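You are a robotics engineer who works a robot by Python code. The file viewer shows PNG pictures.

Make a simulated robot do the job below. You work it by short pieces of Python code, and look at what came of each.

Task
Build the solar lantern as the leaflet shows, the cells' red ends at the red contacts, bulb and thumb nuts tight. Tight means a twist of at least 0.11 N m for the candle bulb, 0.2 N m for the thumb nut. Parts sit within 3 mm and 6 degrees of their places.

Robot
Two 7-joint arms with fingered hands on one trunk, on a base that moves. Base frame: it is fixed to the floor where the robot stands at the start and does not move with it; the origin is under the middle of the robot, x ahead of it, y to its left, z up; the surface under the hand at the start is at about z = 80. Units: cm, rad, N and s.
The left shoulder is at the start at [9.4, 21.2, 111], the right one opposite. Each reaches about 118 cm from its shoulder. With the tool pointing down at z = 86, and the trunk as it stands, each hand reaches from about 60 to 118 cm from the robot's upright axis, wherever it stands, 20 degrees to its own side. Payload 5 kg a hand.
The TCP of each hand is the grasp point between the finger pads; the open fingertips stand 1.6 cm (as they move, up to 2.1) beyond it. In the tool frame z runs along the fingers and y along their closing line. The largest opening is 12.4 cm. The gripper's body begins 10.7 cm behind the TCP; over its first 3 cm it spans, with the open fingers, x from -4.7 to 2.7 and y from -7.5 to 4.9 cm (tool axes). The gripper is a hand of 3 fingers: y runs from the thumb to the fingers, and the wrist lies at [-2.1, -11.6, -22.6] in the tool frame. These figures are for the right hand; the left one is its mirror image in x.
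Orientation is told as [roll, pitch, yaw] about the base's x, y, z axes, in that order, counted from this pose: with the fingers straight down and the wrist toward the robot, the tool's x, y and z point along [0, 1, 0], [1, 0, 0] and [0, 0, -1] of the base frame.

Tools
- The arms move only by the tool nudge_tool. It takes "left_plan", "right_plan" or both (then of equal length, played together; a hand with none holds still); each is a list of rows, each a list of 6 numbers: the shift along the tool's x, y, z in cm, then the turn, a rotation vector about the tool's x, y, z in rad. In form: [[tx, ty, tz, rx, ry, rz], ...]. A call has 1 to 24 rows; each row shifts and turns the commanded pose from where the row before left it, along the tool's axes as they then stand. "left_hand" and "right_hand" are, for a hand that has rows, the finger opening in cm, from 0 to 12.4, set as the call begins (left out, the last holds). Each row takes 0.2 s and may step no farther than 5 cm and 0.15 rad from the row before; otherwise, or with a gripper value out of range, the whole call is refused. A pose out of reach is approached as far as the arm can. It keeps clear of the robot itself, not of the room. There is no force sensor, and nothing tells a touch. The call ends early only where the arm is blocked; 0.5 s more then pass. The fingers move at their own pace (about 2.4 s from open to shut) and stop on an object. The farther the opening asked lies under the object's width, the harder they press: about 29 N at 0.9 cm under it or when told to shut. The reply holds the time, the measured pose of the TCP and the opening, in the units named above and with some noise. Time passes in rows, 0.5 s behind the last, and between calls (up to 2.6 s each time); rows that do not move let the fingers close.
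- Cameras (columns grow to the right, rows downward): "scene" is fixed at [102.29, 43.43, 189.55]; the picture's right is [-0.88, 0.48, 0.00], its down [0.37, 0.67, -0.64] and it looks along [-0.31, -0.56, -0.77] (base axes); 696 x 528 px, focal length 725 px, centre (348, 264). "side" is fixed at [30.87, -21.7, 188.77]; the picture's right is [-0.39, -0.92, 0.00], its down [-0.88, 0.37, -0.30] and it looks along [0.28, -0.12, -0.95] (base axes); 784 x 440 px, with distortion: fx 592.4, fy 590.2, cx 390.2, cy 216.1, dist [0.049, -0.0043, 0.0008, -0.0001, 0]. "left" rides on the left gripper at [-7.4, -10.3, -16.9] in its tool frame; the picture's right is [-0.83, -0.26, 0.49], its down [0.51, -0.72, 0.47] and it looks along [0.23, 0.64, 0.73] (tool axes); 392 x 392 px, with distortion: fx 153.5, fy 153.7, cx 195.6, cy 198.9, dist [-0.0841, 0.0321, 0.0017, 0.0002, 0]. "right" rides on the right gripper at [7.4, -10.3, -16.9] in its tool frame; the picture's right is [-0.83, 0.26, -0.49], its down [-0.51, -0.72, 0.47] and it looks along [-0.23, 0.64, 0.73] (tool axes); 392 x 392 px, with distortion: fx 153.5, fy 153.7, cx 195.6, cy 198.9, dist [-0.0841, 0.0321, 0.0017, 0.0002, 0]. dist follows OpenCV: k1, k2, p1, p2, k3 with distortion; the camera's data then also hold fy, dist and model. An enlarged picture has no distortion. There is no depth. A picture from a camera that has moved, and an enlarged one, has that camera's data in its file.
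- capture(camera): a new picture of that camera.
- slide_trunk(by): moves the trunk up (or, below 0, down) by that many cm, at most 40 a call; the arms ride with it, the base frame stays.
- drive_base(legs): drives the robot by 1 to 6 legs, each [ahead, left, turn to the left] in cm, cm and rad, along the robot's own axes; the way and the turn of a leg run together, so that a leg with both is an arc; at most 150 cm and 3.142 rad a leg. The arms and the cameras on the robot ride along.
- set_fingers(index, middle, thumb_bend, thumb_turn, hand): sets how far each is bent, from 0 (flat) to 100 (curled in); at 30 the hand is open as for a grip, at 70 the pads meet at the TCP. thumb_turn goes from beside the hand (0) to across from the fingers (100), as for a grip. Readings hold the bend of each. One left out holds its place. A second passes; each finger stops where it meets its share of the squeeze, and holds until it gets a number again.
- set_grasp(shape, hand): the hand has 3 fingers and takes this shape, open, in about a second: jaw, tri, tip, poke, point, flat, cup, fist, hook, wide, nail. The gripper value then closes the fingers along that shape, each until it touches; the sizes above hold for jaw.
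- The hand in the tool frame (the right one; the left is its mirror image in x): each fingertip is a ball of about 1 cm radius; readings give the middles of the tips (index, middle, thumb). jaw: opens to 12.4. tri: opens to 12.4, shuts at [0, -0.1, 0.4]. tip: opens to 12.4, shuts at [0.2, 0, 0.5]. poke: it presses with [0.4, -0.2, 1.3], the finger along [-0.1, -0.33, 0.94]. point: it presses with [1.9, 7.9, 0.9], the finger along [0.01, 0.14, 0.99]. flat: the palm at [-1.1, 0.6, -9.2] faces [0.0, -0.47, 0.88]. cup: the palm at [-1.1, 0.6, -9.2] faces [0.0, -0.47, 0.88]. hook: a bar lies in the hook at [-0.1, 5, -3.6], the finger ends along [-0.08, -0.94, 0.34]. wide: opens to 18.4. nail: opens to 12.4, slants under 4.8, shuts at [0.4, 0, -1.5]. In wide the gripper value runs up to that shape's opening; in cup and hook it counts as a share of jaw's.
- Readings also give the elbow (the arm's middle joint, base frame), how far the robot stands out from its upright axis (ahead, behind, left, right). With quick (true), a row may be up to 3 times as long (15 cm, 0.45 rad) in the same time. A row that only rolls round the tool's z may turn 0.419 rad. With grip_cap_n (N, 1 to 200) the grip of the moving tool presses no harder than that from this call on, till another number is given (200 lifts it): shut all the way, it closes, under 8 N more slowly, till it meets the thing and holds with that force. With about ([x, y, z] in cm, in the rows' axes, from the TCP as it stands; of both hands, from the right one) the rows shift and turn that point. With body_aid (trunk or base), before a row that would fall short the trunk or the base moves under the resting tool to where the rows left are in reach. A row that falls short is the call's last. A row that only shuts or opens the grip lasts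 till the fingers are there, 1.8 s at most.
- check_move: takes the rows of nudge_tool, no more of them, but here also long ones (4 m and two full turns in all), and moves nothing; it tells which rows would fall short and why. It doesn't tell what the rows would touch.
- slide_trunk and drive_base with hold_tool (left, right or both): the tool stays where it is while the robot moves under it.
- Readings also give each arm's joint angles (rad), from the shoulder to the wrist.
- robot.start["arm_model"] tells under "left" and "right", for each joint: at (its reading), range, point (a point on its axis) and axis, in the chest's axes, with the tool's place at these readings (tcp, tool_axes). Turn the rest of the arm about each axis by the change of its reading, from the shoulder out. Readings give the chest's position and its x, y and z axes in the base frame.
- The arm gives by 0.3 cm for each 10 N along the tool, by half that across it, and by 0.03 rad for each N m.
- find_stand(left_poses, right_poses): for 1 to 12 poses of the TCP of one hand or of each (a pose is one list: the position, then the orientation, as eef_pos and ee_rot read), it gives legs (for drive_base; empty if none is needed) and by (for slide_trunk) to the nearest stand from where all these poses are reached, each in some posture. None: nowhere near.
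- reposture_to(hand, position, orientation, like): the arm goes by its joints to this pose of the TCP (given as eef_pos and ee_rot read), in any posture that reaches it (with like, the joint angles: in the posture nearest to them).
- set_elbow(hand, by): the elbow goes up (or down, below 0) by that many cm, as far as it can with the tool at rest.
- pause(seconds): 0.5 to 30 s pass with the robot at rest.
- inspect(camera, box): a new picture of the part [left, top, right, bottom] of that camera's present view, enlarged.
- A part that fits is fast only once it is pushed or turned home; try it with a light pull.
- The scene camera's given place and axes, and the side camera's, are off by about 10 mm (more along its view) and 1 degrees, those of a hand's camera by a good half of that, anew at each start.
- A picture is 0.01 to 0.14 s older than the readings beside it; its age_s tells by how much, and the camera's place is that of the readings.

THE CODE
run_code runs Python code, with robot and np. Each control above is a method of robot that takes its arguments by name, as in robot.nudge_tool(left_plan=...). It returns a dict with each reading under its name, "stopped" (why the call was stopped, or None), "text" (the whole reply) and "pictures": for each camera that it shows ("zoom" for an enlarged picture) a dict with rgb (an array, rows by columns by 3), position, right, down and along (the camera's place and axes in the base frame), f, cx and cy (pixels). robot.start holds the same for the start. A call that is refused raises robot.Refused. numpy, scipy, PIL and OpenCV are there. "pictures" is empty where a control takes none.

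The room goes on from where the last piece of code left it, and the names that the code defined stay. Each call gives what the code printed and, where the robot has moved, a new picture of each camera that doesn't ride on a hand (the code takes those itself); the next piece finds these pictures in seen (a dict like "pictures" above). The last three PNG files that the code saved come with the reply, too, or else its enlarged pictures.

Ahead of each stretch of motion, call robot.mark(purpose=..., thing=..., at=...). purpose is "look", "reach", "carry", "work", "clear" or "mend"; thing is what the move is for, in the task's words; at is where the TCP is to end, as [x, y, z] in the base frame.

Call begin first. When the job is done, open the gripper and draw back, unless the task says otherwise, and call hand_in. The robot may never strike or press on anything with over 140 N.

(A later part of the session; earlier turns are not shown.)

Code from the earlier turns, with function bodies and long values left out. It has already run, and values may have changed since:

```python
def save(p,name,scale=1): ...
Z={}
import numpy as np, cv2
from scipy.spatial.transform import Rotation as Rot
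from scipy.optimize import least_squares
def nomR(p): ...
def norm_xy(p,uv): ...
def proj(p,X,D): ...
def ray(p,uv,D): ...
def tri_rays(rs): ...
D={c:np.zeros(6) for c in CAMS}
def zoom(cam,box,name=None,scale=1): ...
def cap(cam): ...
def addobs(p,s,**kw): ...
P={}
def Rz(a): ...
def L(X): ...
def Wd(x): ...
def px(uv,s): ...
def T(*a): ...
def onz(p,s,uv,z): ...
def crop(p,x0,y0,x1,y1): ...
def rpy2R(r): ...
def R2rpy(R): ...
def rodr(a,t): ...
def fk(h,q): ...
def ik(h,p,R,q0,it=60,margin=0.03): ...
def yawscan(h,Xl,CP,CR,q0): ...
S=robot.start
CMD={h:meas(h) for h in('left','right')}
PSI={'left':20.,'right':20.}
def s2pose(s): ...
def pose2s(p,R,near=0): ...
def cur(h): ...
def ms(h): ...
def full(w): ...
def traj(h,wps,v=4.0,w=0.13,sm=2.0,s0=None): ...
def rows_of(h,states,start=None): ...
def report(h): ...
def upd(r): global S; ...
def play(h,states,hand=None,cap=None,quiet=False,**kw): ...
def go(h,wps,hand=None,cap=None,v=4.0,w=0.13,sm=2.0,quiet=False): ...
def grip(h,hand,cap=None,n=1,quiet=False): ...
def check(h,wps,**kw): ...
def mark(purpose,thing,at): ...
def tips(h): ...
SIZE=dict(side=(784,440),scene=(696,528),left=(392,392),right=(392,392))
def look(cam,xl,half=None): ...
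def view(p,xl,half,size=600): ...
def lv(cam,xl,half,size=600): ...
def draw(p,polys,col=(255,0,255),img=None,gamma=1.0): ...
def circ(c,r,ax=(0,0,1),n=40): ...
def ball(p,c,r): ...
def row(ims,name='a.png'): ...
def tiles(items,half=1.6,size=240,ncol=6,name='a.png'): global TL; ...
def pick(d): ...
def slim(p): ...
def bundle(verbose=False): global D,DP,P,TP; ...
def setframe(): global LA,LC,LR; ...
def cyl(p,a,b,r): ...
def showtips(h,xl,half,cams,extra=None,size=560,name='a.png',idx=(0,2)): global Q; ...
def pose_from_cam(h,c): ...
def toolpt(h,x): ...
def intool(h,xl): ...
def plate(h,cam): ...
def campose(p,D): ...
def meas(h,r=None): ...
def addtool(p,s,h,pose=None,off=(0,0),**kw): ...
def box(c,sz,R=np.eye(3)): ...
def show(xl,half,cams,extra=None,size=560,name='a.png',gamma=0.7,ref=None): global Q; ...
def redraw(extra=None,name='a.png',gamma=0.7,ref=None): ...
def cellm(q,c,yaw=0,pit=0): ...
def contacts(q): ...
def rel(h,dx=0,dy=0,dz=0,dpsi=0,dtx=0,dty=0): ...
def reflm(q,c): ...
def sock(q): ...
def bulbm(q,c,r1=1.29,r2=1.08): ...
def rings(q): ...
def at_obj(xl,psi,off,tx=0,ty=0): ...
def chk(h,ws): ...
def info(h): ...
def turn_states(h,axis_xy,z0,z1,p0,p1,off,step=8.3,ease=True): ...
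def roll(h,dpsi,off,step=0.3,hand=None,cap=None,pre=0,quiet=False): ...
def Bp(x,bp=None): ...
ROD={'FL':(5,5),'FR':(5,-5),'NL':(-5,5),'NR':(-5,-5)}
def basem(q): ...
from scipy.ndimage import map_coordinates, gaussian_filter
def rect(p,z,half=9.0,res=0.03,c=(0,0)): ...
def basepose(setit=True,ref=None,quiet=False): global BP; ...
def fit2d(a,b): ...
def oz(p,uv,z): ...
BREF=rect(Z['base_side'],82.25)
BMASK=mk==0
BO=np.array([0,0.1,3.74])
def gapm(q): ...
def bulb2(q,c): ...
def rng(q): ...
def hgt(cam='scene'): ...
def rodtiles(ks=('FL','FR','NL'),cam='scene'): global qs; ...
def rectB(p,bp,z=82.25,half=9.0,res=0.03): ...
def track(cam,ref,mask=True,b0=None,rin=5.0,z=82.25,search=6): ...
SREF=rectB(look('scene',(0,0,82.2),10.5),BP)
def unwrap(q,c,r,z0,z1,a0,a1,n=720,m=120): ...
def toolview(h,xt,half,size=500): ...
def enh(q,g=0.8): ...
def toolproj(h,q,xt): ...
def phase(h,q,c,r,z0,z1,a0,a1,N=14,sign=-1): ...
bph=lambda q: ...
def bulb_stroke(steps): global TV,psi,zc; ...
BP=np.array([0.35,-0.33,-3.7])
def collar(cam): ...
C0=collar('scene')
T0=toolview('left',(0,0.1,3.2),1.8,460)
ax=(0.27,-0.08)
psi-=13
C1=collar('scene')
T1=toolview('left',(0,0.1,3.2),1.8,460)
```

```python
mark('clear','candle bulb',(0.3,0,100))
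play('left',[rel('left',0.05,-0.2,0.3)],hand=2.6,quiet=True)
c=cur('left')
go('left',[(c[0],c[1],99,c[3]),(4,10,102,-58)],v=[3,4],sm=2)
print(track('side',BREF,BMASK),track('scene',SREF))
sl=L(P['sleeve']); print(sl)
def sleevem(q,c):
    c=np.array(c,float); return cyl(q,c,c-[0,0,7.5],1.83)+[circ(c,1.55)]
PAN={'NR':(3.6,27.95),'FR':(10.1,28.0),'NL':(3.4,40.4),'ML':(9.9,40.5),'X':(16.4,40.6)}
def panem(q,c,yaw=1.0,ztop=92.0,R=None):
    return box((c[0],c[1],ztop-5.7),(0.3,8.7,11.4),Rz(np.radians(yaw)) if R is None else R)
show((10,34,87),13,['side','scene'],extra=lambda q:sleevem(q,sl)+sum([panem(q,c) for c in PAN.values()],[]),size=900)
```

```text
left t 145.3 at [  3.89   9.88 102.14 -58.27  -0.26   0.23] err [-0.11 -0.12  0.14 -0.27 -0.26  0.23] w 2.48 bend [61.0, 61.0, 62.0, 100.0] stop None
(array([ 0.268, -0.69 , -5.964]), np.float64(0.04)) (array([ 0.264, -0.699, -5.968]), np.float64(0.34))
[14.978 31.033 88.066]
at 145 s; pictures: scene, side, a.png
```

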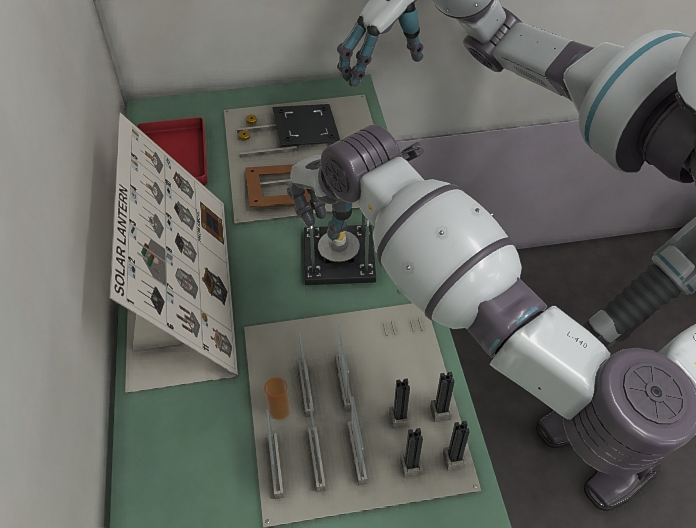

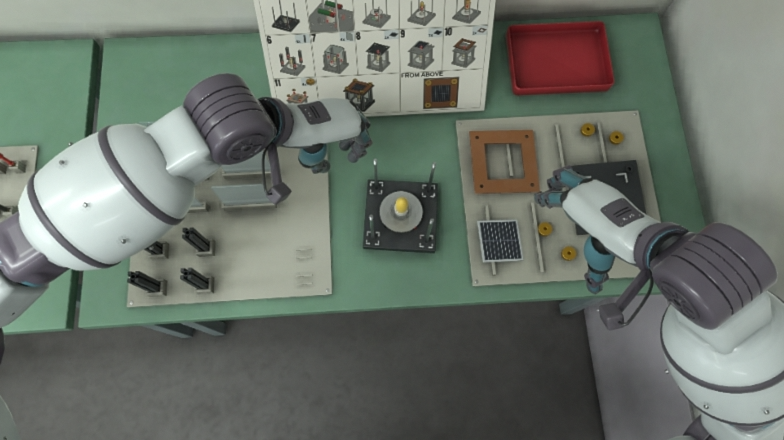

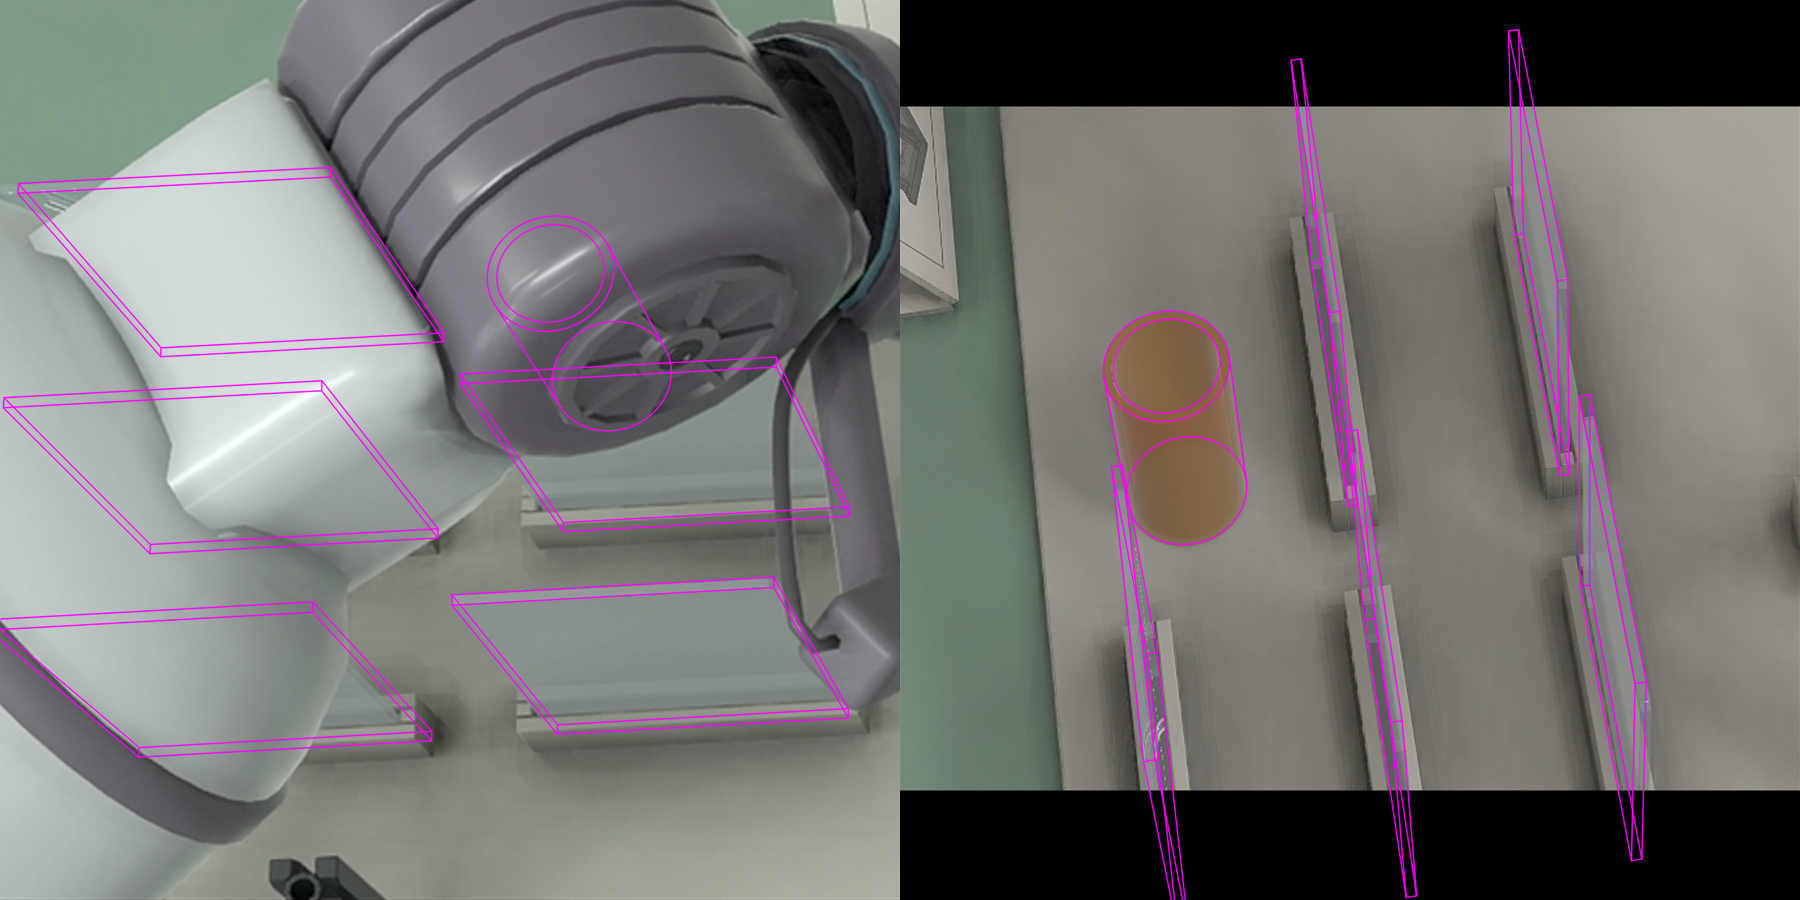

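```python
BP=np.array([0.27,-0.69,-5.97])
src=open('lib3.py').read()
exec('''
def look(cam,xl,half=None):
    p=cap(cam); X=Wd(xl); uv=proj(p,X,D); Wc,Hc=SIZE[cam]; c,R=campose(p,D); d=(X-c)@R[:,2]
    hh=max((half or 0)*p['f']/d,Hc/12); hw=hh*Wc/Hc
    if cam in('left','right'): hw=hh=max(hh*(1+0.35*np.linalg.norm(uv-196)**2/196**2),Hc/12)
    x0,y0,x1,y1=max(0,uv[0]-hw),max(0,uv[1]-hh),min(Wc,uv[0]+hw),min(Hc,uv[1]+hh)
    return zoom(cam,[round(x0),round(y0),round(x1),round(y1)])
''')
SO=np.array([0,0.08,0.45])
g=at_obj((14.95,31.0,87.0),-60,SO)
mark('reach','amber sleeve',g)
go('left',[g+[-1,-3,13,0,0,0],g+[0,0,9,0,0,0],g+[0,0,3.2,0,0,0]],hand=4.7,v=[4,3,2],sm=2.5)
show(sl+[0,0,2],5.5,['left','scene','right'],extra=lambda q:sleevem(q,sl)+[ball(q,t,.9) for t in tips('left')],size=500)
```

```text
left t 148.4 at [ 14.83  31.01  90.9  -60.28   0.18   0.11] err [-0.08 -0.06  0.25 -0.28  0.18  0.11] w 4.29 bend [55.0, 55.0, 56.0, 100.0] stop None
at 148 s; pictures: scene, side, a.png
```

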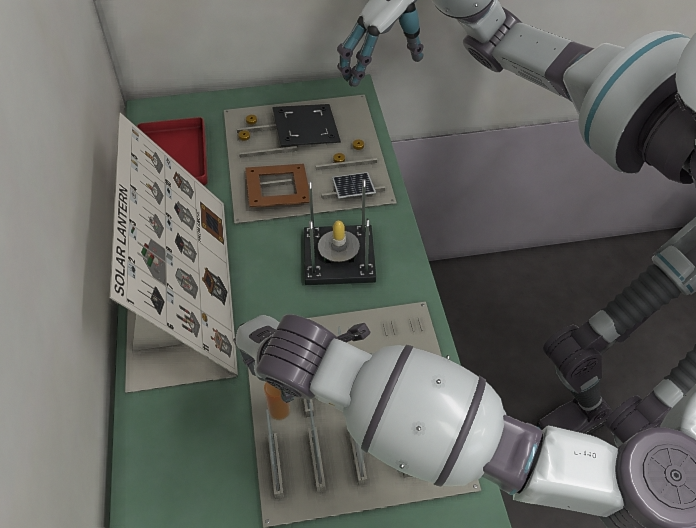

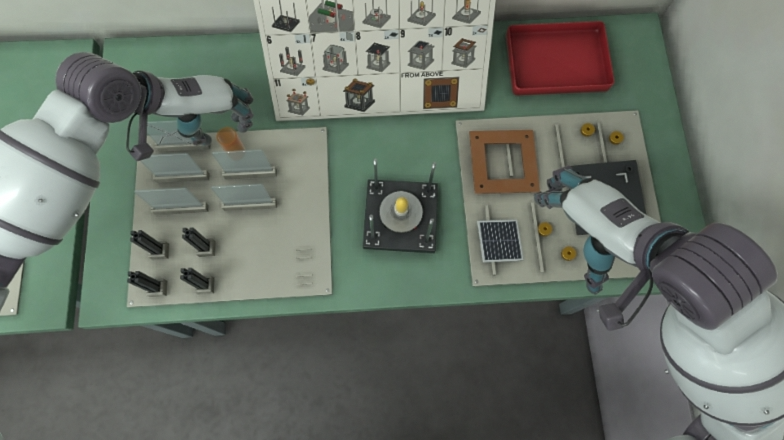

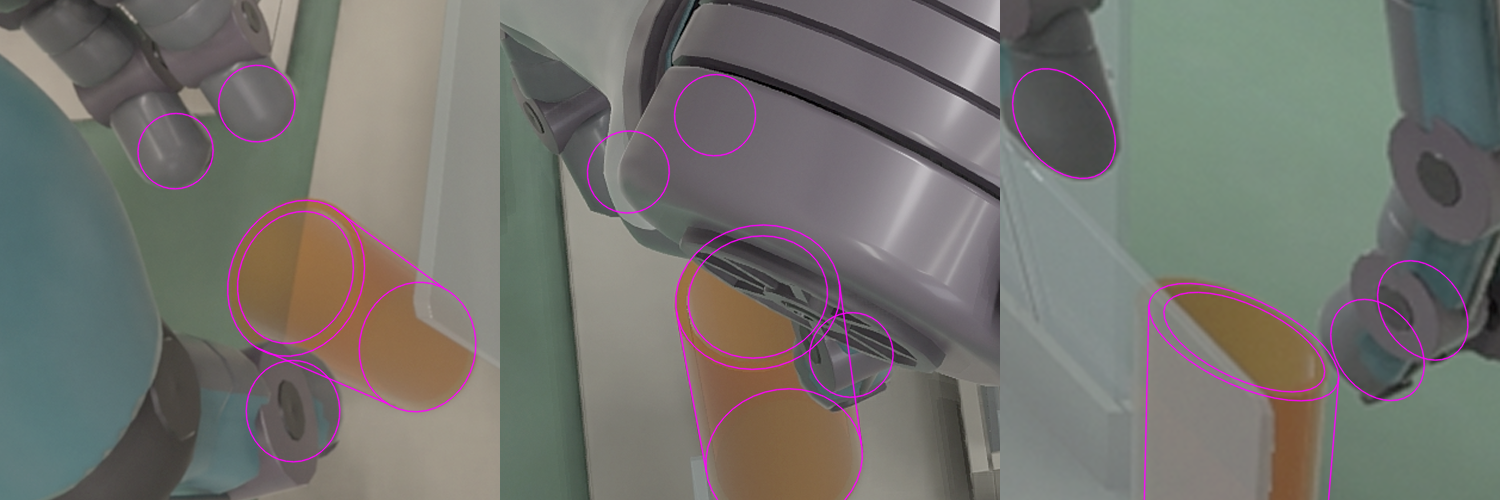

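```python
Z['panesR']=look('side',(6.8,28,86),7); Z['panesL']=look('side',(6.8,41,86),7.5)
SREF=rectB(look('scene',(0,0,82.2),10.5),BP); RREF=rectB(look('right',(0,0,82.2),10.5),BP)
go('left',[g+[0.05,0,0,0,0,0]],v=1.5,sm=1.5,hand=4.7)
grip('left',0,cap=8); print(S['left_fingertips'])
assert 2.4<S['left_width']<3.6
SB_=np.array([0,0.08,0.45+6.45])
t=at_obj((BP[0]-0.04,BP[1],91.6),-90+BP[2],SB_)
mark('carry','amber sleeve',t-[0,0,7.8,0,0,0])
go('left',[rel('left',0,0,13.6),(8,17,102,-80),t+[0.3,1.5,3,0,0,0],t+[0,0,1.5,0,0,0],t],v=[3,4,4,2,1.5],sm=2.5)
c=Bp((0,0,91.6+7.5))
show(c-[0,0,5],6,['left','right','side','scene'],extra=lambda q:sleevem(q,c),ref=lambda q:bulbm(q,Bp((0,0,85.1))),size=480)
```

```text
left t 149.6 at [ 14.86  30.93  87.75 -60.21   0.14   0.2 ] err [-0.1  -0.14  0.3  -0.21  0.14  0.2 ] w 4.29 bend [55.0, 55.0, 56.0, 100.0] stop None
left t 150.7 at [ 14.87  30.94  87.71 -60.21   0.14   0.21] err [-0.09 -0.13  0.26 -0.21  0.14  0.21] w 2.89 bend [60.0, 60.0, 61.0, 100.0] stop None
[[-1.14, 2.49, 0.51], [1.24, 2.5, 0.54], [-0.05, -2.36, 0.39]]
left t 154.7 at [ -0.01  -0.66  98.67 -96.05   0.14   0.12] err [-0.25 -0.05  0.17 -0.08  0.14  0.12] w 2.87 bend [60.0, 60.0, 62.0, 100.0] stop None
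at 155 s; pictures: scene, side, a.png
```

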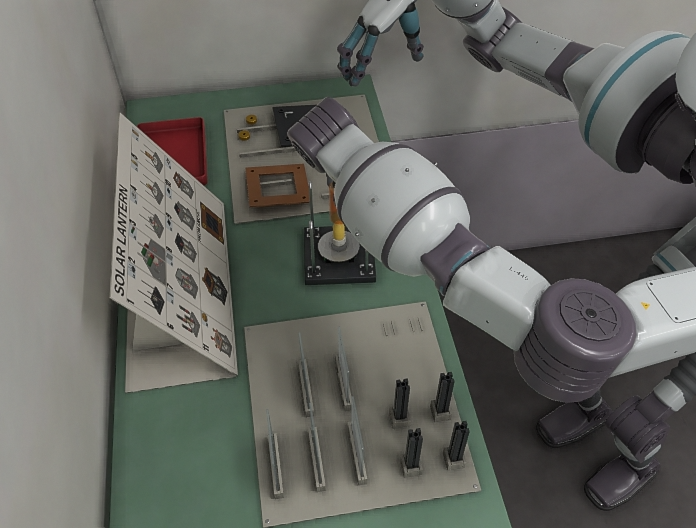

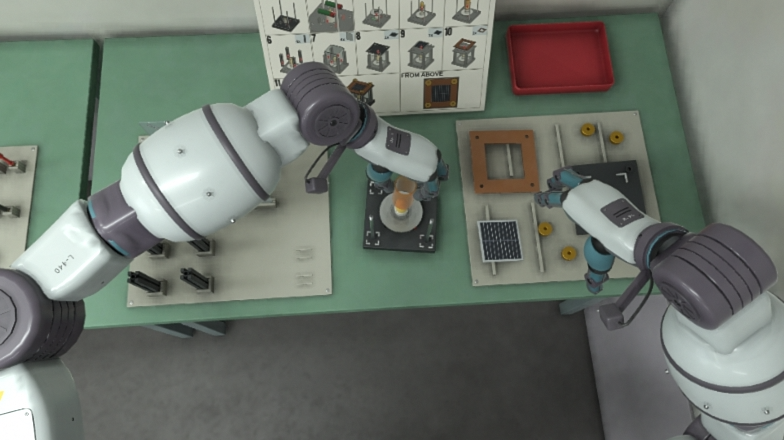

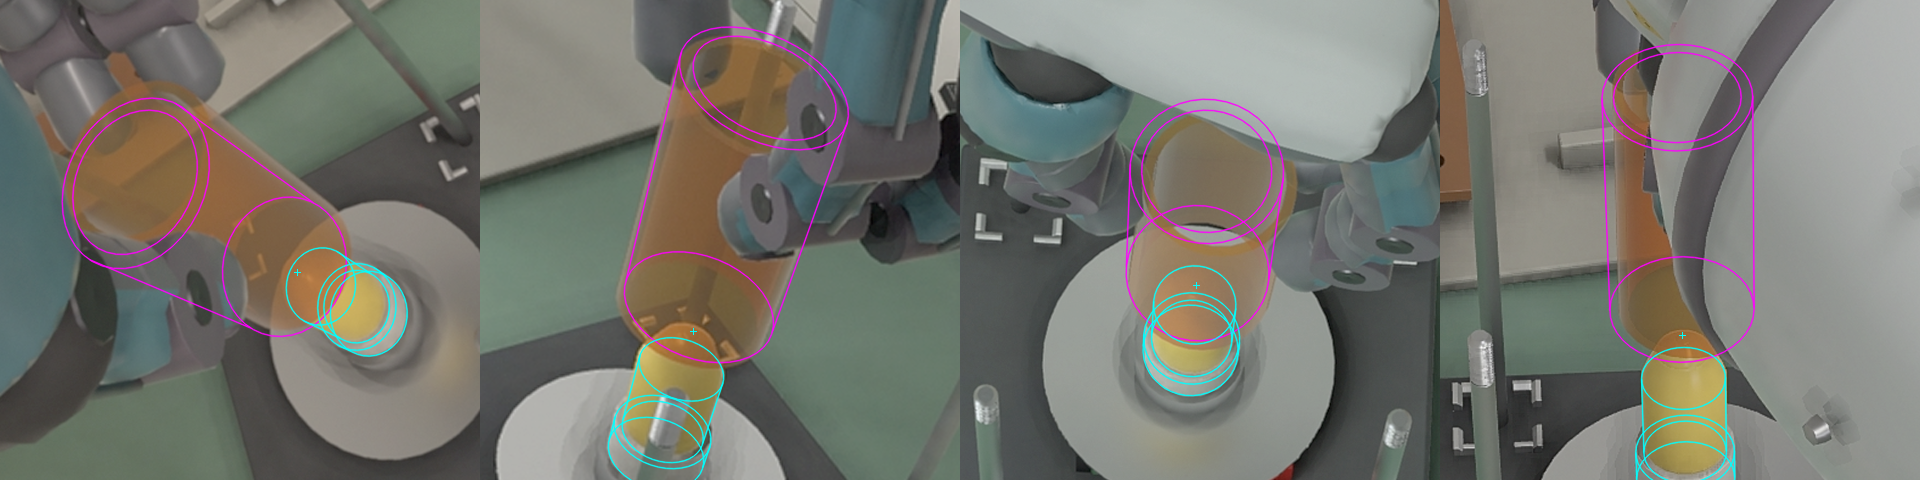

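```python
lib9='''
def resample(pl,ds):
    pl=np.array(pl,float); d=np.r_[0,np.cumsum(np.linalg.norm(np.diff(pl,axis=0),axis=1))]; n=ds
    t=(np.arange(n)+0.5)/n*d[-1]; return np.stack([np.interp(t,d,pl[:,k]) for k in range(3)],1),np.stack([np.interp(t+1e-3,d,pl[:,k]) for k in range(3)],1)
def edgefit(model,qs,x0,sig,feat=None,ranges=(0.35,0.18,0.09,0.06),gmin=1.0,verbose=True):
    x=np.array(x0,float); x0=x.copy(); sig=np.array(sig,float)
    Fs=[gaussian_filter((feat(q['rgb'].astype(float)) if feat else q['rgb'].astype(float)).reshape(*q['rgb'].shape[:2],-1),(1.2,1.2,0)) for q in qs]
    ns=[[max(4,int(np.linalg.norm(np.diff(np.array(pl),axis=0),axis=1).sum()/0.25)) for pl in model(q,x)] for q in qs]
    def pts(x,i):
        q=qs[i]; a=[resample(pl,n) for pl,n in zip(model(q,x),ns[i])]; A=np.concatenate([u for u,v in a]); B=np.concatenate([v for u,v in a]); return A,B
    for rg in ranges:
        T_=[]
        for i,q in enumerate(qs):
            A,B=pts(x,i); ua,ub=proj(q,Wd(A),D),proj(q,Wd(B),D); t=ub-ua; t/=np.linalg.norm(t,axis=1)[:,None]+1e-12; nr=np.stack([-t[:,1],t[:,0]],1)
            c,R=campose(q,D); sc=q['f']/((Wd(A)-c)@R[:,2]).mean(); k=max(3,int(rg*sc)); o=np.arange(-k-1,k+2)
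            sm=[]
            for tt in(-2,0,2):
                U=ua[:,None]+o[None,:,None]*nr[:,None]+tt*t[:,None]; sm.append(np.stack([map_coordinates(Fs[i][...,ch],[U[...,1],U[...,0]],order=1,mode='nearest') for ch in range(Fs[i].shape[2])],-1))
            g=np.linalg.norm(np.gradient(np.mean(sm,0),axis=1),axis=2); gw=g*np.exp(-0.5*(o/k)**2); j=gw[:,1:-1].argmax(1)+1; ii=np.arange(len(j))
            den=g[ii,j-1]-2*g[ii,j]+g[ii,j+1]; sub=np.clip(0.5*(g[ii,j-1]-g[ii,j+1])/np.where(den<-1e-6,den,-1e6),-.5,.5)
            Hh,Ww=q['rgb'].shape[:2]; ok=(g[ii,j]>gmin)&(j>1)&(j<len(o)-2)&(ua[:,0]>k)&(ua[:,0]<Ww-k)&(ua[:,1]>k)&(ua[:,1]<Hh-k)
            T_.append((ua+(o[j]+sub)[:,None]*nr,nr,ok,sc))
        def res(x):
            out=[((proj(qs[i],Wd(pts(x,i)[0]),D)-T_[i][0])*T_[i][1]).sum(1)[T_[i][2]]/T_[i][3]/(rg/4) for i in range(len(qs))]
            return np.concatenate(out+[(x-x0)/sig])
        s=least_squares(res,x,loss='cauchy',x_scale=sig,max_nfev=15); x=s.x
    r=s.fun[:-len(x)]*rg/4
    if verbose: print('fit',x.round(2),'inl',int((abs(r)<0.03).sum()),'/',sum(len(t[2]) for t in T_))
    return x
def tiltR(tx,ty,yaw=0): return Rot.from_rotvec(np.radians([tx,ty,0])).as_matrix()@Rz(np.radians(yaw))
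def sync(h):
    CMD[h]=meas(h)
'''
open('lib9.py','w').write(lib9); exec(lib9)
def slv(q,x):
    b=np.array(x[:3]); a=tiltR(x[3],x[4])[:,2]; return cyl(q,b,b+7.5*a,1.83)
orange=lambda im:(im[...,0]-im[...,2])*1.0
qs=[lv(c,Bp((0,0,95)),6,800) for c in('right','side','scene')]
x=edgefit(slv,qs,[BP[0]-0.2,BP[1]-0.03,91.6,2.5,-0.5],[.5,.5,.5,3,3],orange,gmin=0.5); print('base',BP,track('side',BREF,BMASK))
row([draw(q,slv(q,x),gamma=.7)[:,150:650] for q in qs])
```

```text
fit [ 0.04 -0.73 91.61  1.77 -0.64] inl 231 / 444
base [ 0.27 -0.69 -5.97] (array([ 0.265, -0.689, -5.971]), np.float64(0.16))
at 155 s; pictures: a.png
```

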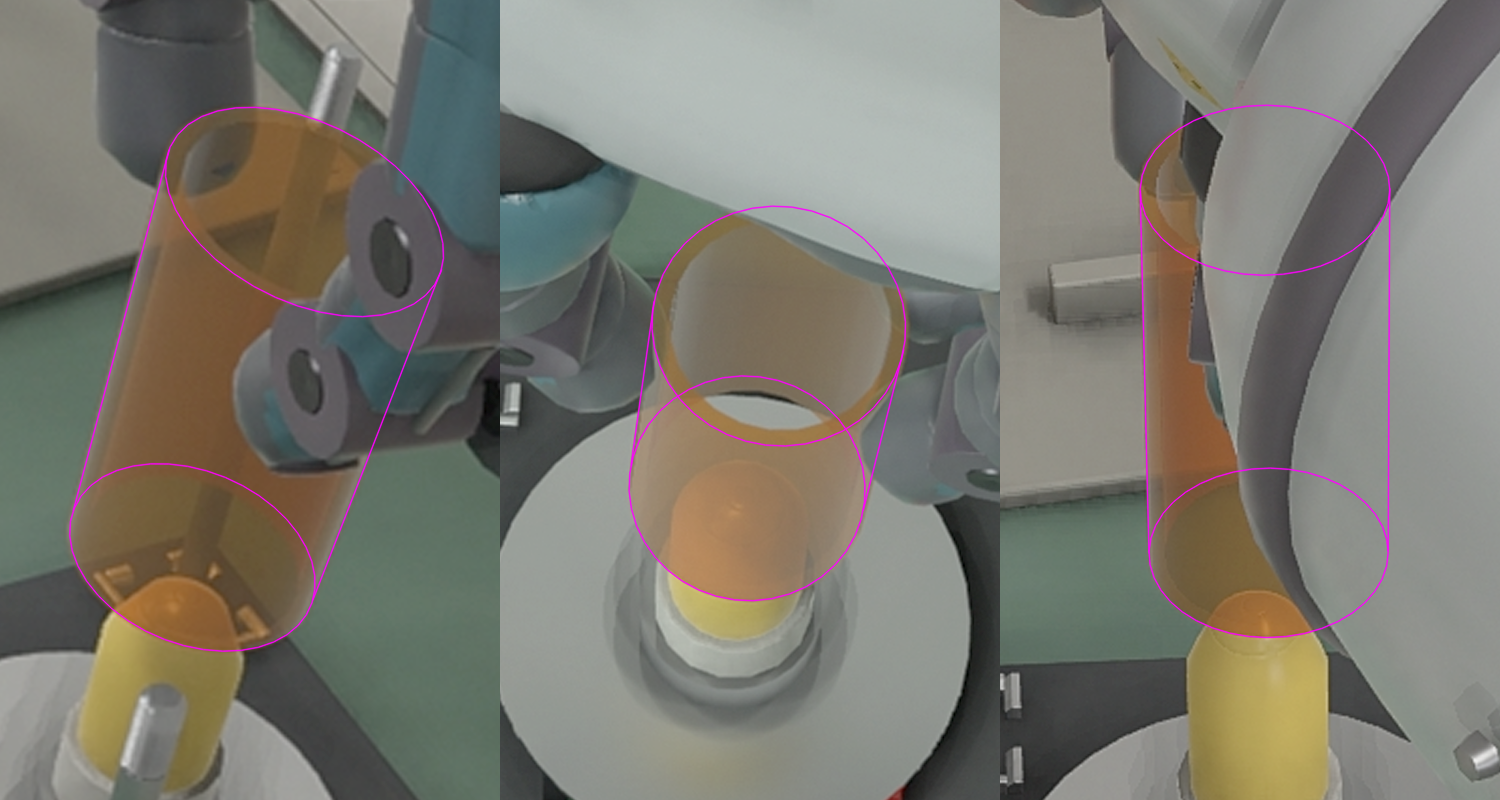

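```python
def objmove(h,p0,Ra,p1,Rb):
    """commanded state that takes an object held at (p0,Ra) to (p1,Rb), all in the L frame"""
    p,R=CMD[h]; pl=L(p); dR=Rb@Ra.T; return pose2s(Wd(np.array(p1)+dR@(pl-np.array(p0))),LR@dR@LR.T@R,PSI[h]+np.degrees(np.arctan2(dR[1,0],dR[0,0])))
w1=objmove('left',x[:3],tiltR(x[3],x[4]),Bp((0,0,90.2)),np.eye(3)); w2=w1-[0,0,4.7,0,0,0]
go('left',[w1,w2],v=[0.8,1.3],sm=1.5)
qs=[lv(c,Bp((0,0,88.5)),6,800) for c in('right','side','scene')]
x=edgefit(slv,qs,[BP[0],BP[1],85.5,0,0],[.5,.5,.5,3,3],orange,gmin=0.5)
xr=edgefit(lambda q,x:[circ((x[0],x[1],83.78),4.0)],qs[1:2],BP[:2],[.3,.3],ranges=(0.15,.08,.05))
row([draw(q,slv(q,x),gamma=.7)[::2,::2] for q in qs])
```

```text
left t 156.5 at [  0.4   -0.43  92.5  -95.98  -1.58   0.39] err [-0.15 -0.07  0.12 -0.01  0.19 -0.25] w 2.87 bend [60.0, 60.0, 62.0, 100.0] stop None
fit [ 0.49 -0.72 85.49  0.15 -0.43] inl 226 / 450
fit [ 0.32 -0.67] inl 88 / 100
at 156 s; pictures: scene, side, a.png
```

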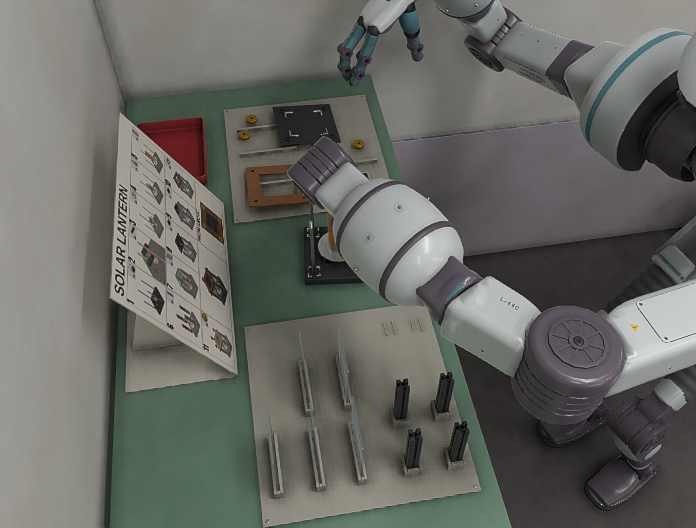

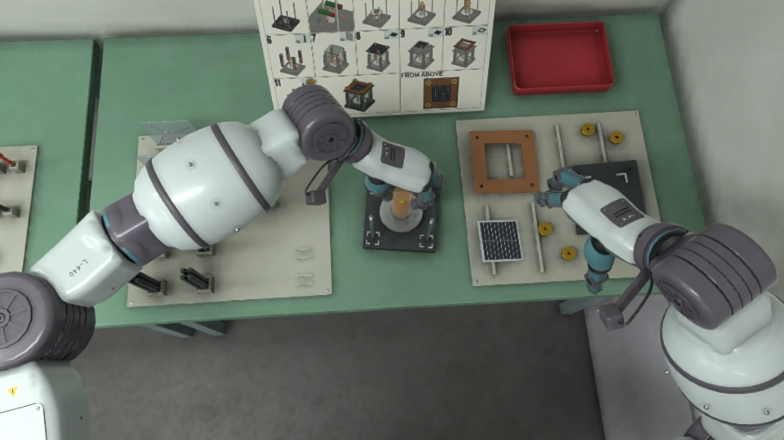

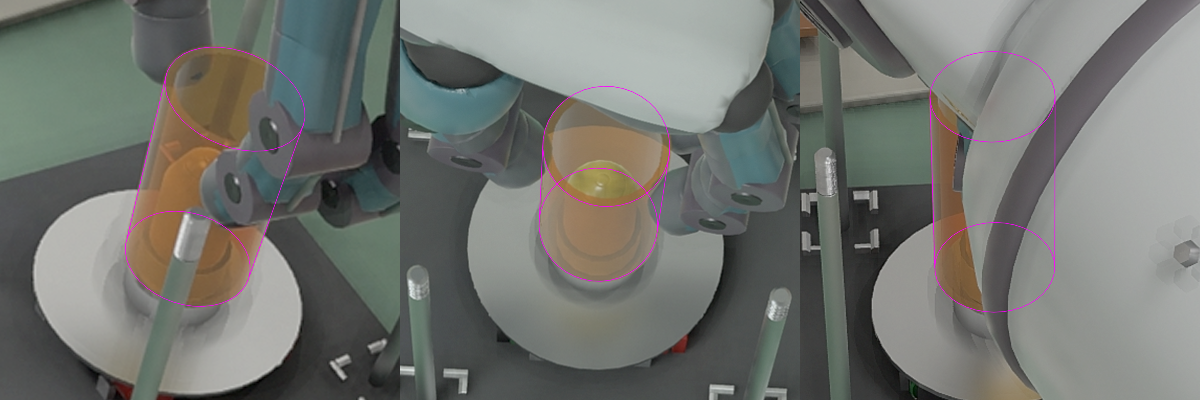

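```python
go('left',[objmove('left',x[:3],tiltR(x[3],x[4]),(0.31,-0.68,85.2),np.eye(3))],v=0.3,sm=1.5)
qs=[lv(c,Bp((0,0,88.5)),6,800) for c in('right','side','scene')]
x=edgefit(slv,qs,[0.31,-0.68,85.2,0,0],[.5,.5,.5,3,3],orange,gmin=0.5)
if np.hypot(x[0]-0.31,x[1]+0.68)<0.08:
    go('left',[rel('left',0.31-x[0],-0.68-x[1],-0.2),rel('left',0.31-x[0],-0.68-x[1],83.72-x[2])],v=0.35,sm=1)
    qs=[lv(c,Bp((0,0,87.5)),6,800) for c in('right','side','scene')]
    x=edgefit(slv,qs,[0.31,-0.68,83.9,0,0],[.5,.5,.5,3,3],orange,gmin=0.5)
row([draw(q,slv(q,x),gamma=.7)[::2,::2] for q in qs])
```

```text
left t 157.4 at [  0.33  -0.39  92.35 -96.03  -2.07   0.94] err [-0.09 -0.08  0.26 -0.06 -0.16 -0.13] w 2.87 bend [60.0, 60.0, 62.0, 100.0] stop None
fit [ 0.33 -0.64 85.27 -0.3   0.05] inl 222 / 450
left t 158.9 at [  0.31  -0.37  90.86 -96.09  -2.05   0.92] err [-0.1  -0.03  0.33 -0.13 -0.13 -0.15] w 2.87 bend [60.0, 60.0, 62.0, 100.0] stop None
fit [ 0.27 -0.62 83.84  0.17 -0.25] inl 226 / 450
at 159 s; pictures: scene, side, a.png
```

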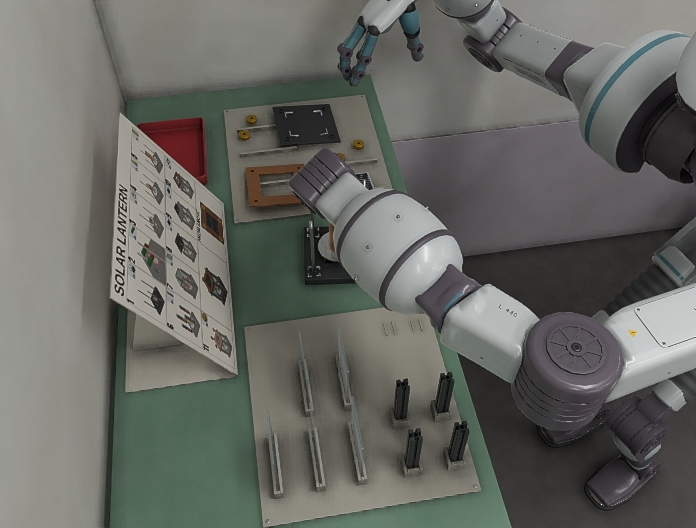

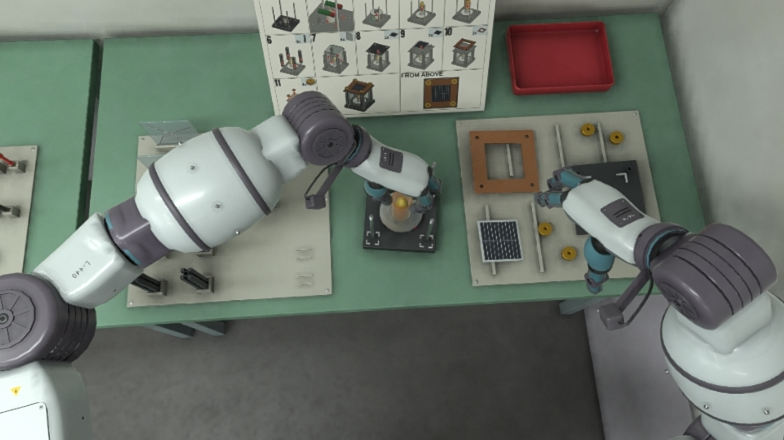

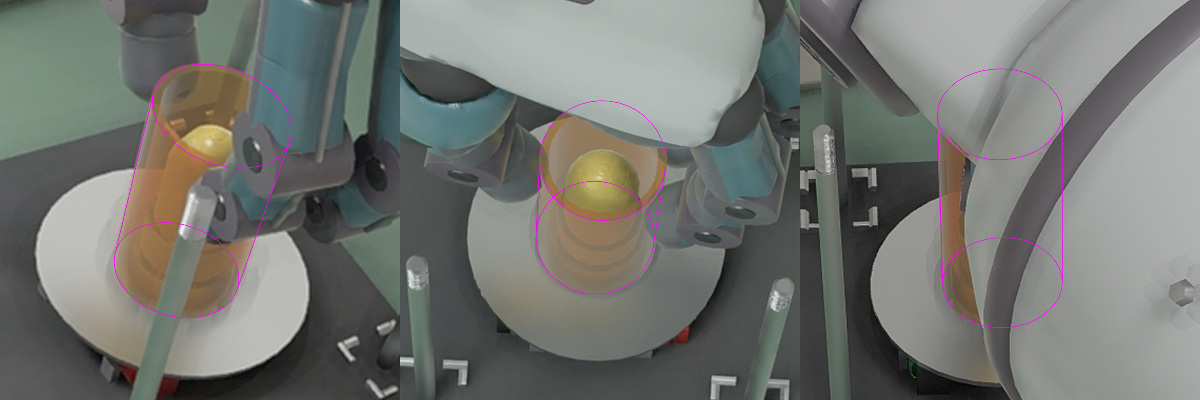

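```python
mark('clear','amber sleeve',(0.3,-0.4,100))
play('left',[rel('left',0,0,0.05)],hand=4.3,quiet=True)
c=cur('left')
go('left',[(c[0],c[1],99,c[3]),(-2.5,14,102,-91)],v=[3,4],sm=2)
print(track('side',BREF,BMASK))
qs=[lv(c,Bp((0,0,87.5)),6,800) for c in('right','side','scene')]
x=edgefit(slv,qs,[0.31,-0.68,83.85,0,0],[.5,.5,.5,3,3],orange,gmin=0.5)
l2=Z['l2_side']
for uv in [(723,114),(818,109),(720,203),(814,200),(754,113),(786,110),(722,143),(721,175),(750,155),(785,155)]: print(oz(l2,px(uv,1.8),92.06).round(2),end=' ')
POST={k:L(P['p'+k]) for k in('FR','NR','FL','NL')}; print(POST)
def postm(q,x,w=0.86,sl=0.3,Hh=11.5,top=True):
    """x: bottom centre, tilt x, tilt y, yaw; the edges seen from the camera"""
    b=np.array(x[:3],float); R=tiltR(x[3],x[4],x[5]); cl=(L(campose(q,D)[0])-b)@R; out=[]
    T=lambda pts:b+np.array(pts,float)@R.T
    fx,fy=(1 if cl[0]>0 else -1),(1 if cl[1]>0 else -1)
    if not hasattr(postm,'vis'): postm.vis={}
    fx,fy=postm.vis.setdefault((q['cam'],tuple(np.round(q['position'],1)),round(b[0]/3),round(b[1]/3),round(x[5]/45)),(fx,fy))
    for sx,sy in((fx,fy),(-fx,fy),(fx,-fy)): out.append(T([(sx*w,sy*w,0.2),(sx*w,sy*w,Hh-0.2)]))
    for s in(1,-1):
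        out.append(T([(fx*w,s*sl,0),(fx*w,s*w,0)])); out.append(T([(s*sl,fy*w,0),(s*w,fy*w,0)]))
        if top: out.append(T([(-fx*w,s*sl,Hh),(-fx*w,s*w,Hh)])); out.append(T([(s*sl,-fy*w,Hh),(s*w,-fy*w,Hh)]))
    return out
ims=[]
for k in ['l2_side','l2_scene']:
    q=view(Z[k],POST['FR']-[0,0,5],7,600); ims.append(draw(q,postm(q,[*(POST['FR']-[0,0,11.5]),0,0,1]),gamma=.6))
row(ims+[draw(qs[2],slv(qs[2],x),gamma=.7)[100:700,200:600]])
```

```text
left t 162.5 at [ -2.5   13.88 102.08 -91.46  -0.1    0.06] err [-0.   -0.12  0.08 -0.46 -0.1   0.06] w 4.21 bend [56.0, 56.0, 57.0, 100.0] stop None
(array([ 0.268, -0.69 , -5.962]), np.float64(0.07))
fit [ 0.25 -0.62 83.82  0.1   0.01] inl 346 / 450
[-3.68 36.76 92.06] [-3.66 34.95 92.06] [-5.45 36.71 92.06] [-5.47 34.93 92.06] [-3.69 36.17 92.06] [-3.65 35.56 92.06] [-4.26 36.74 92.06] [-4.9  36.73 92.06] [-4.52 36.2  92.06] [-4.55 35.53 92.06] {'FR': array([-4.531, 35.856, 92.073]), 'NR': array([-11.541,  35.723,  92.068]), 'FL': array([-4.695, 44.348, 92.092]), 'NL': array([-11.684,  44.242,  92.059])}
at 162 s; pictures: scene, side, a.png
```

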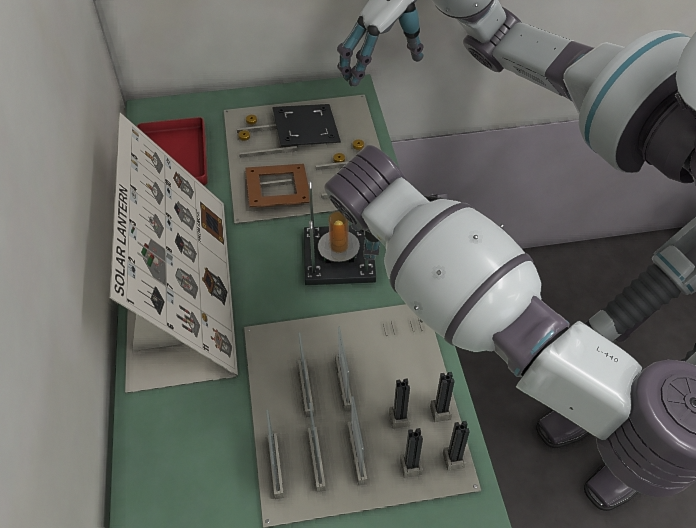

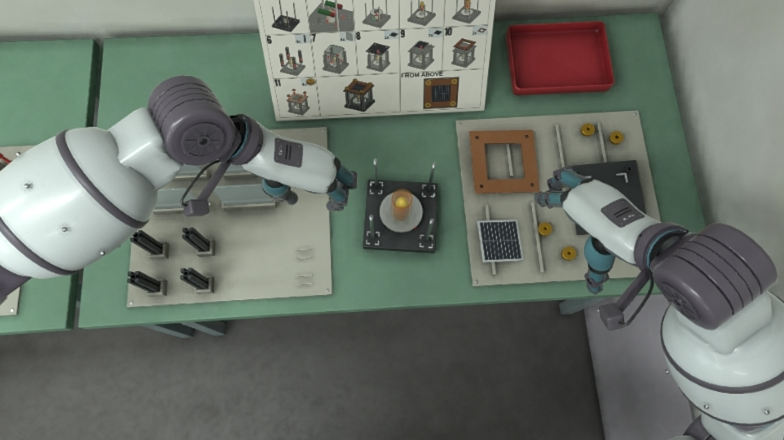

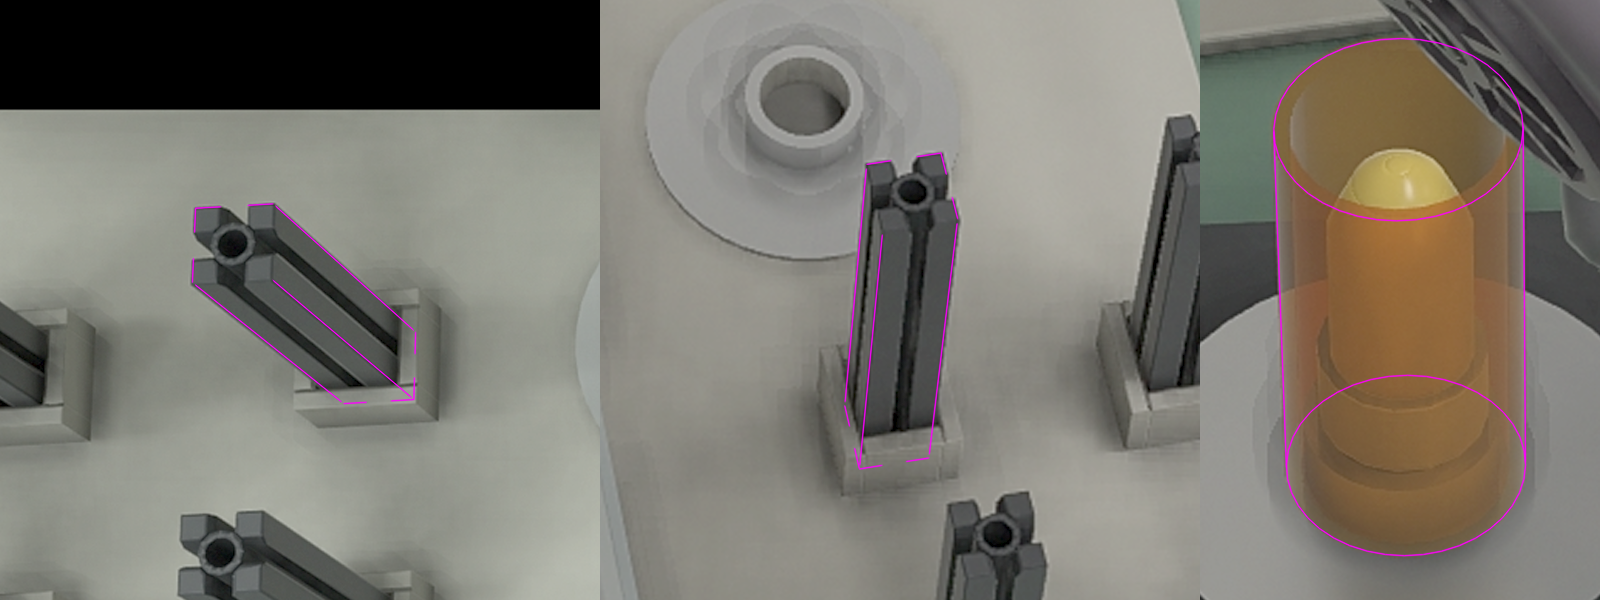

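```python
postm.__defaults__=(0.89,0.3,11.53,True)
PO=np.array([0,0.08,0.45])
def post_reach(k,pre=()):
    g=at_obj((POST[k][0],POST[k][1],90.7),-89,PO)
    mark('reach','corner post',g)
    go('left',list(pre)+[g+[0.3,-2.5,9,0,0,0],g+[0,0,5.5,0,0,0],g],hand=3.4,v=[4]*len(pre)+[4,3,1.8],sm=2.5)
    return g
g=post_reach('FR')
show(POST['FR']-[0,0,1],4,['left','right','side'],extra=lambda q:postm(q,[*(POST['FR']-[0,0,11.5]),0,0,1])+[ball(q,t,.9) for t in tips('left')],size=450)
print(tips('left'))
```

```text
left t 165.1 at [ -4.55  35.75  91.29 -89.33  -0.23   0.06] err [-0.02 -0.19  0.14 -0.33 -0.23  0.06] w 3.55 bend [59.0, 60.0, 58.0, 100.0] stop None
[[-5.785 33.15  90.81 ]
 [-3.285 33.229 90.947]
 [-4.548 38.545 91.016]]
at 165 s; pictures: scene, side, a.png
```

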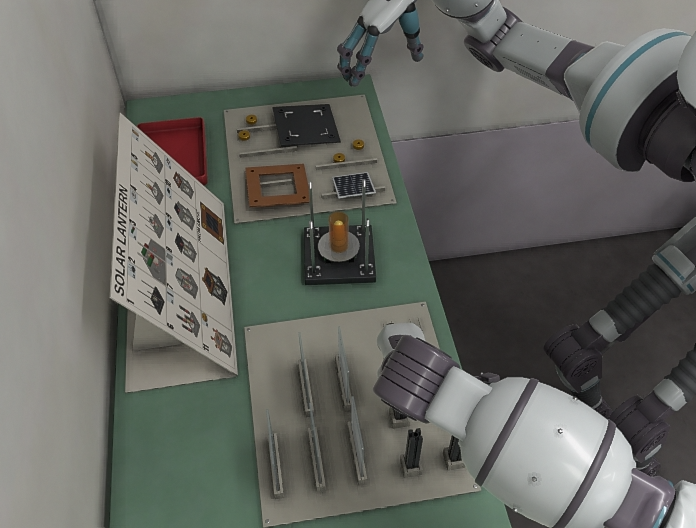

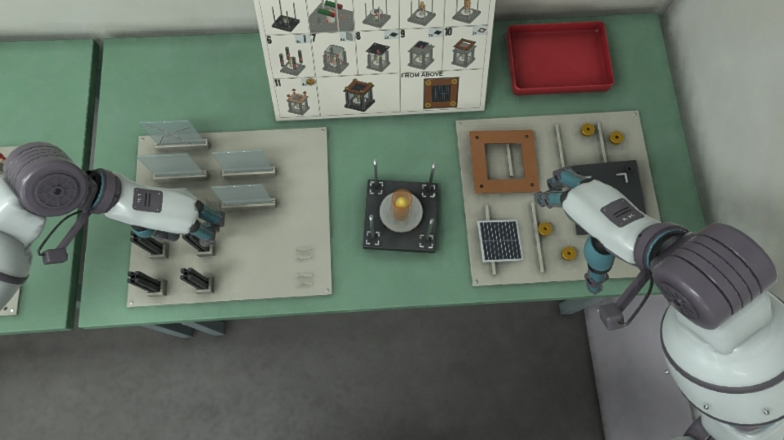

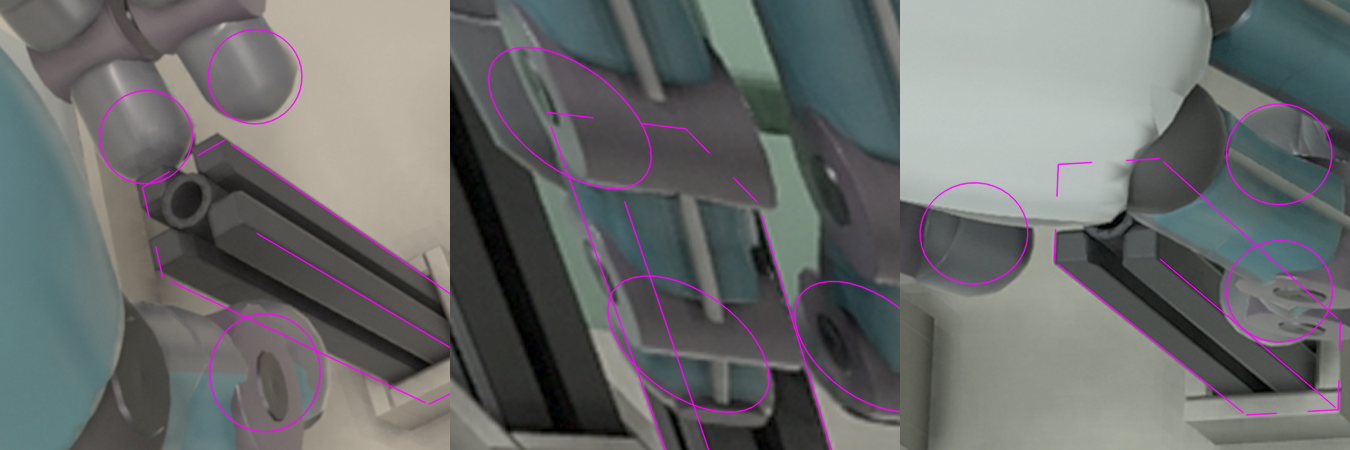

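```python
PB=np.array([0,0.1,10.65])
def post_carry(dst):
    grip('left',0,cap=7); print(S['left_fingertips'])
    assert 0.6<S['left_width']<2.2
    t=at_obj(Bp((*ROD[dst],96.85)),-90+BP[2],PB); c=cur('left')
    mark('carry','corner post',t-[0,0,14.6,0,0,0])
    mid=t+[0,0,1.2,0,0,0]; mid[:2]+=(c[:2]-t[:2])*0.15
    go('left',[c+[0,0,4,0,0,0],c+[0,-0.5,14,0,0,0],np.r_[c[:2]+(t[:2]-c[:2])*0.4,108.5,(c[3]+t[3])/2,0,0],mid,t],v=[1.6,3.5,4,4,1.8],sm=2.5)
def rodm(q,c): return cyl(q,np.array(c)-[0,0,0.12],np.array(c)-[0,0,6],0.3)[2:]+[circ(c,0.19)]
def post_look(dst,zb,x0=None,cams=('left','right','side'),draw_=True,half=7):
    global qs
    r=Bp((*ROD[dst],96.25)); x0=[r[0],r[1],zb,0,0,BP[2]] if x0 is None else x0
    qs=[lv(c,(r[0],r[1],zb+4.5),half,840) for c in cams]
    if draw_: row([draw(q,rodm(q,r),(0,255,255),draw(q,postm(q,x0),gamma=.6))[::1,120:720] for q in qs])
post_carry('FR'); post_look('FR',96.85)
```

```text
left t 166.6 at [ -4.54  35.74  91.33 -89.33  -0.22   0.04] err [-0.01 -0.2   0.18 -0.33 -0.22  0.04] w 1.53 bend [67.0, 67.0, 64.0, 100.0] stop None
[[-1.2, 1.46, 0.54], [1.32, 1.5, 0.5], [0.05, -1.96, 0.33]]
left t 171.3 at [  4.52  -6.2  107.74 -95.88   0.21   0.  ] err [-0.21 -0.12  0.24  0.09  0.21  0.  ] w 1.07 bend [68.0, 68.0, 66.0, 100.0] stop None
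at 171 s; pictures: scene, side, a.png
```

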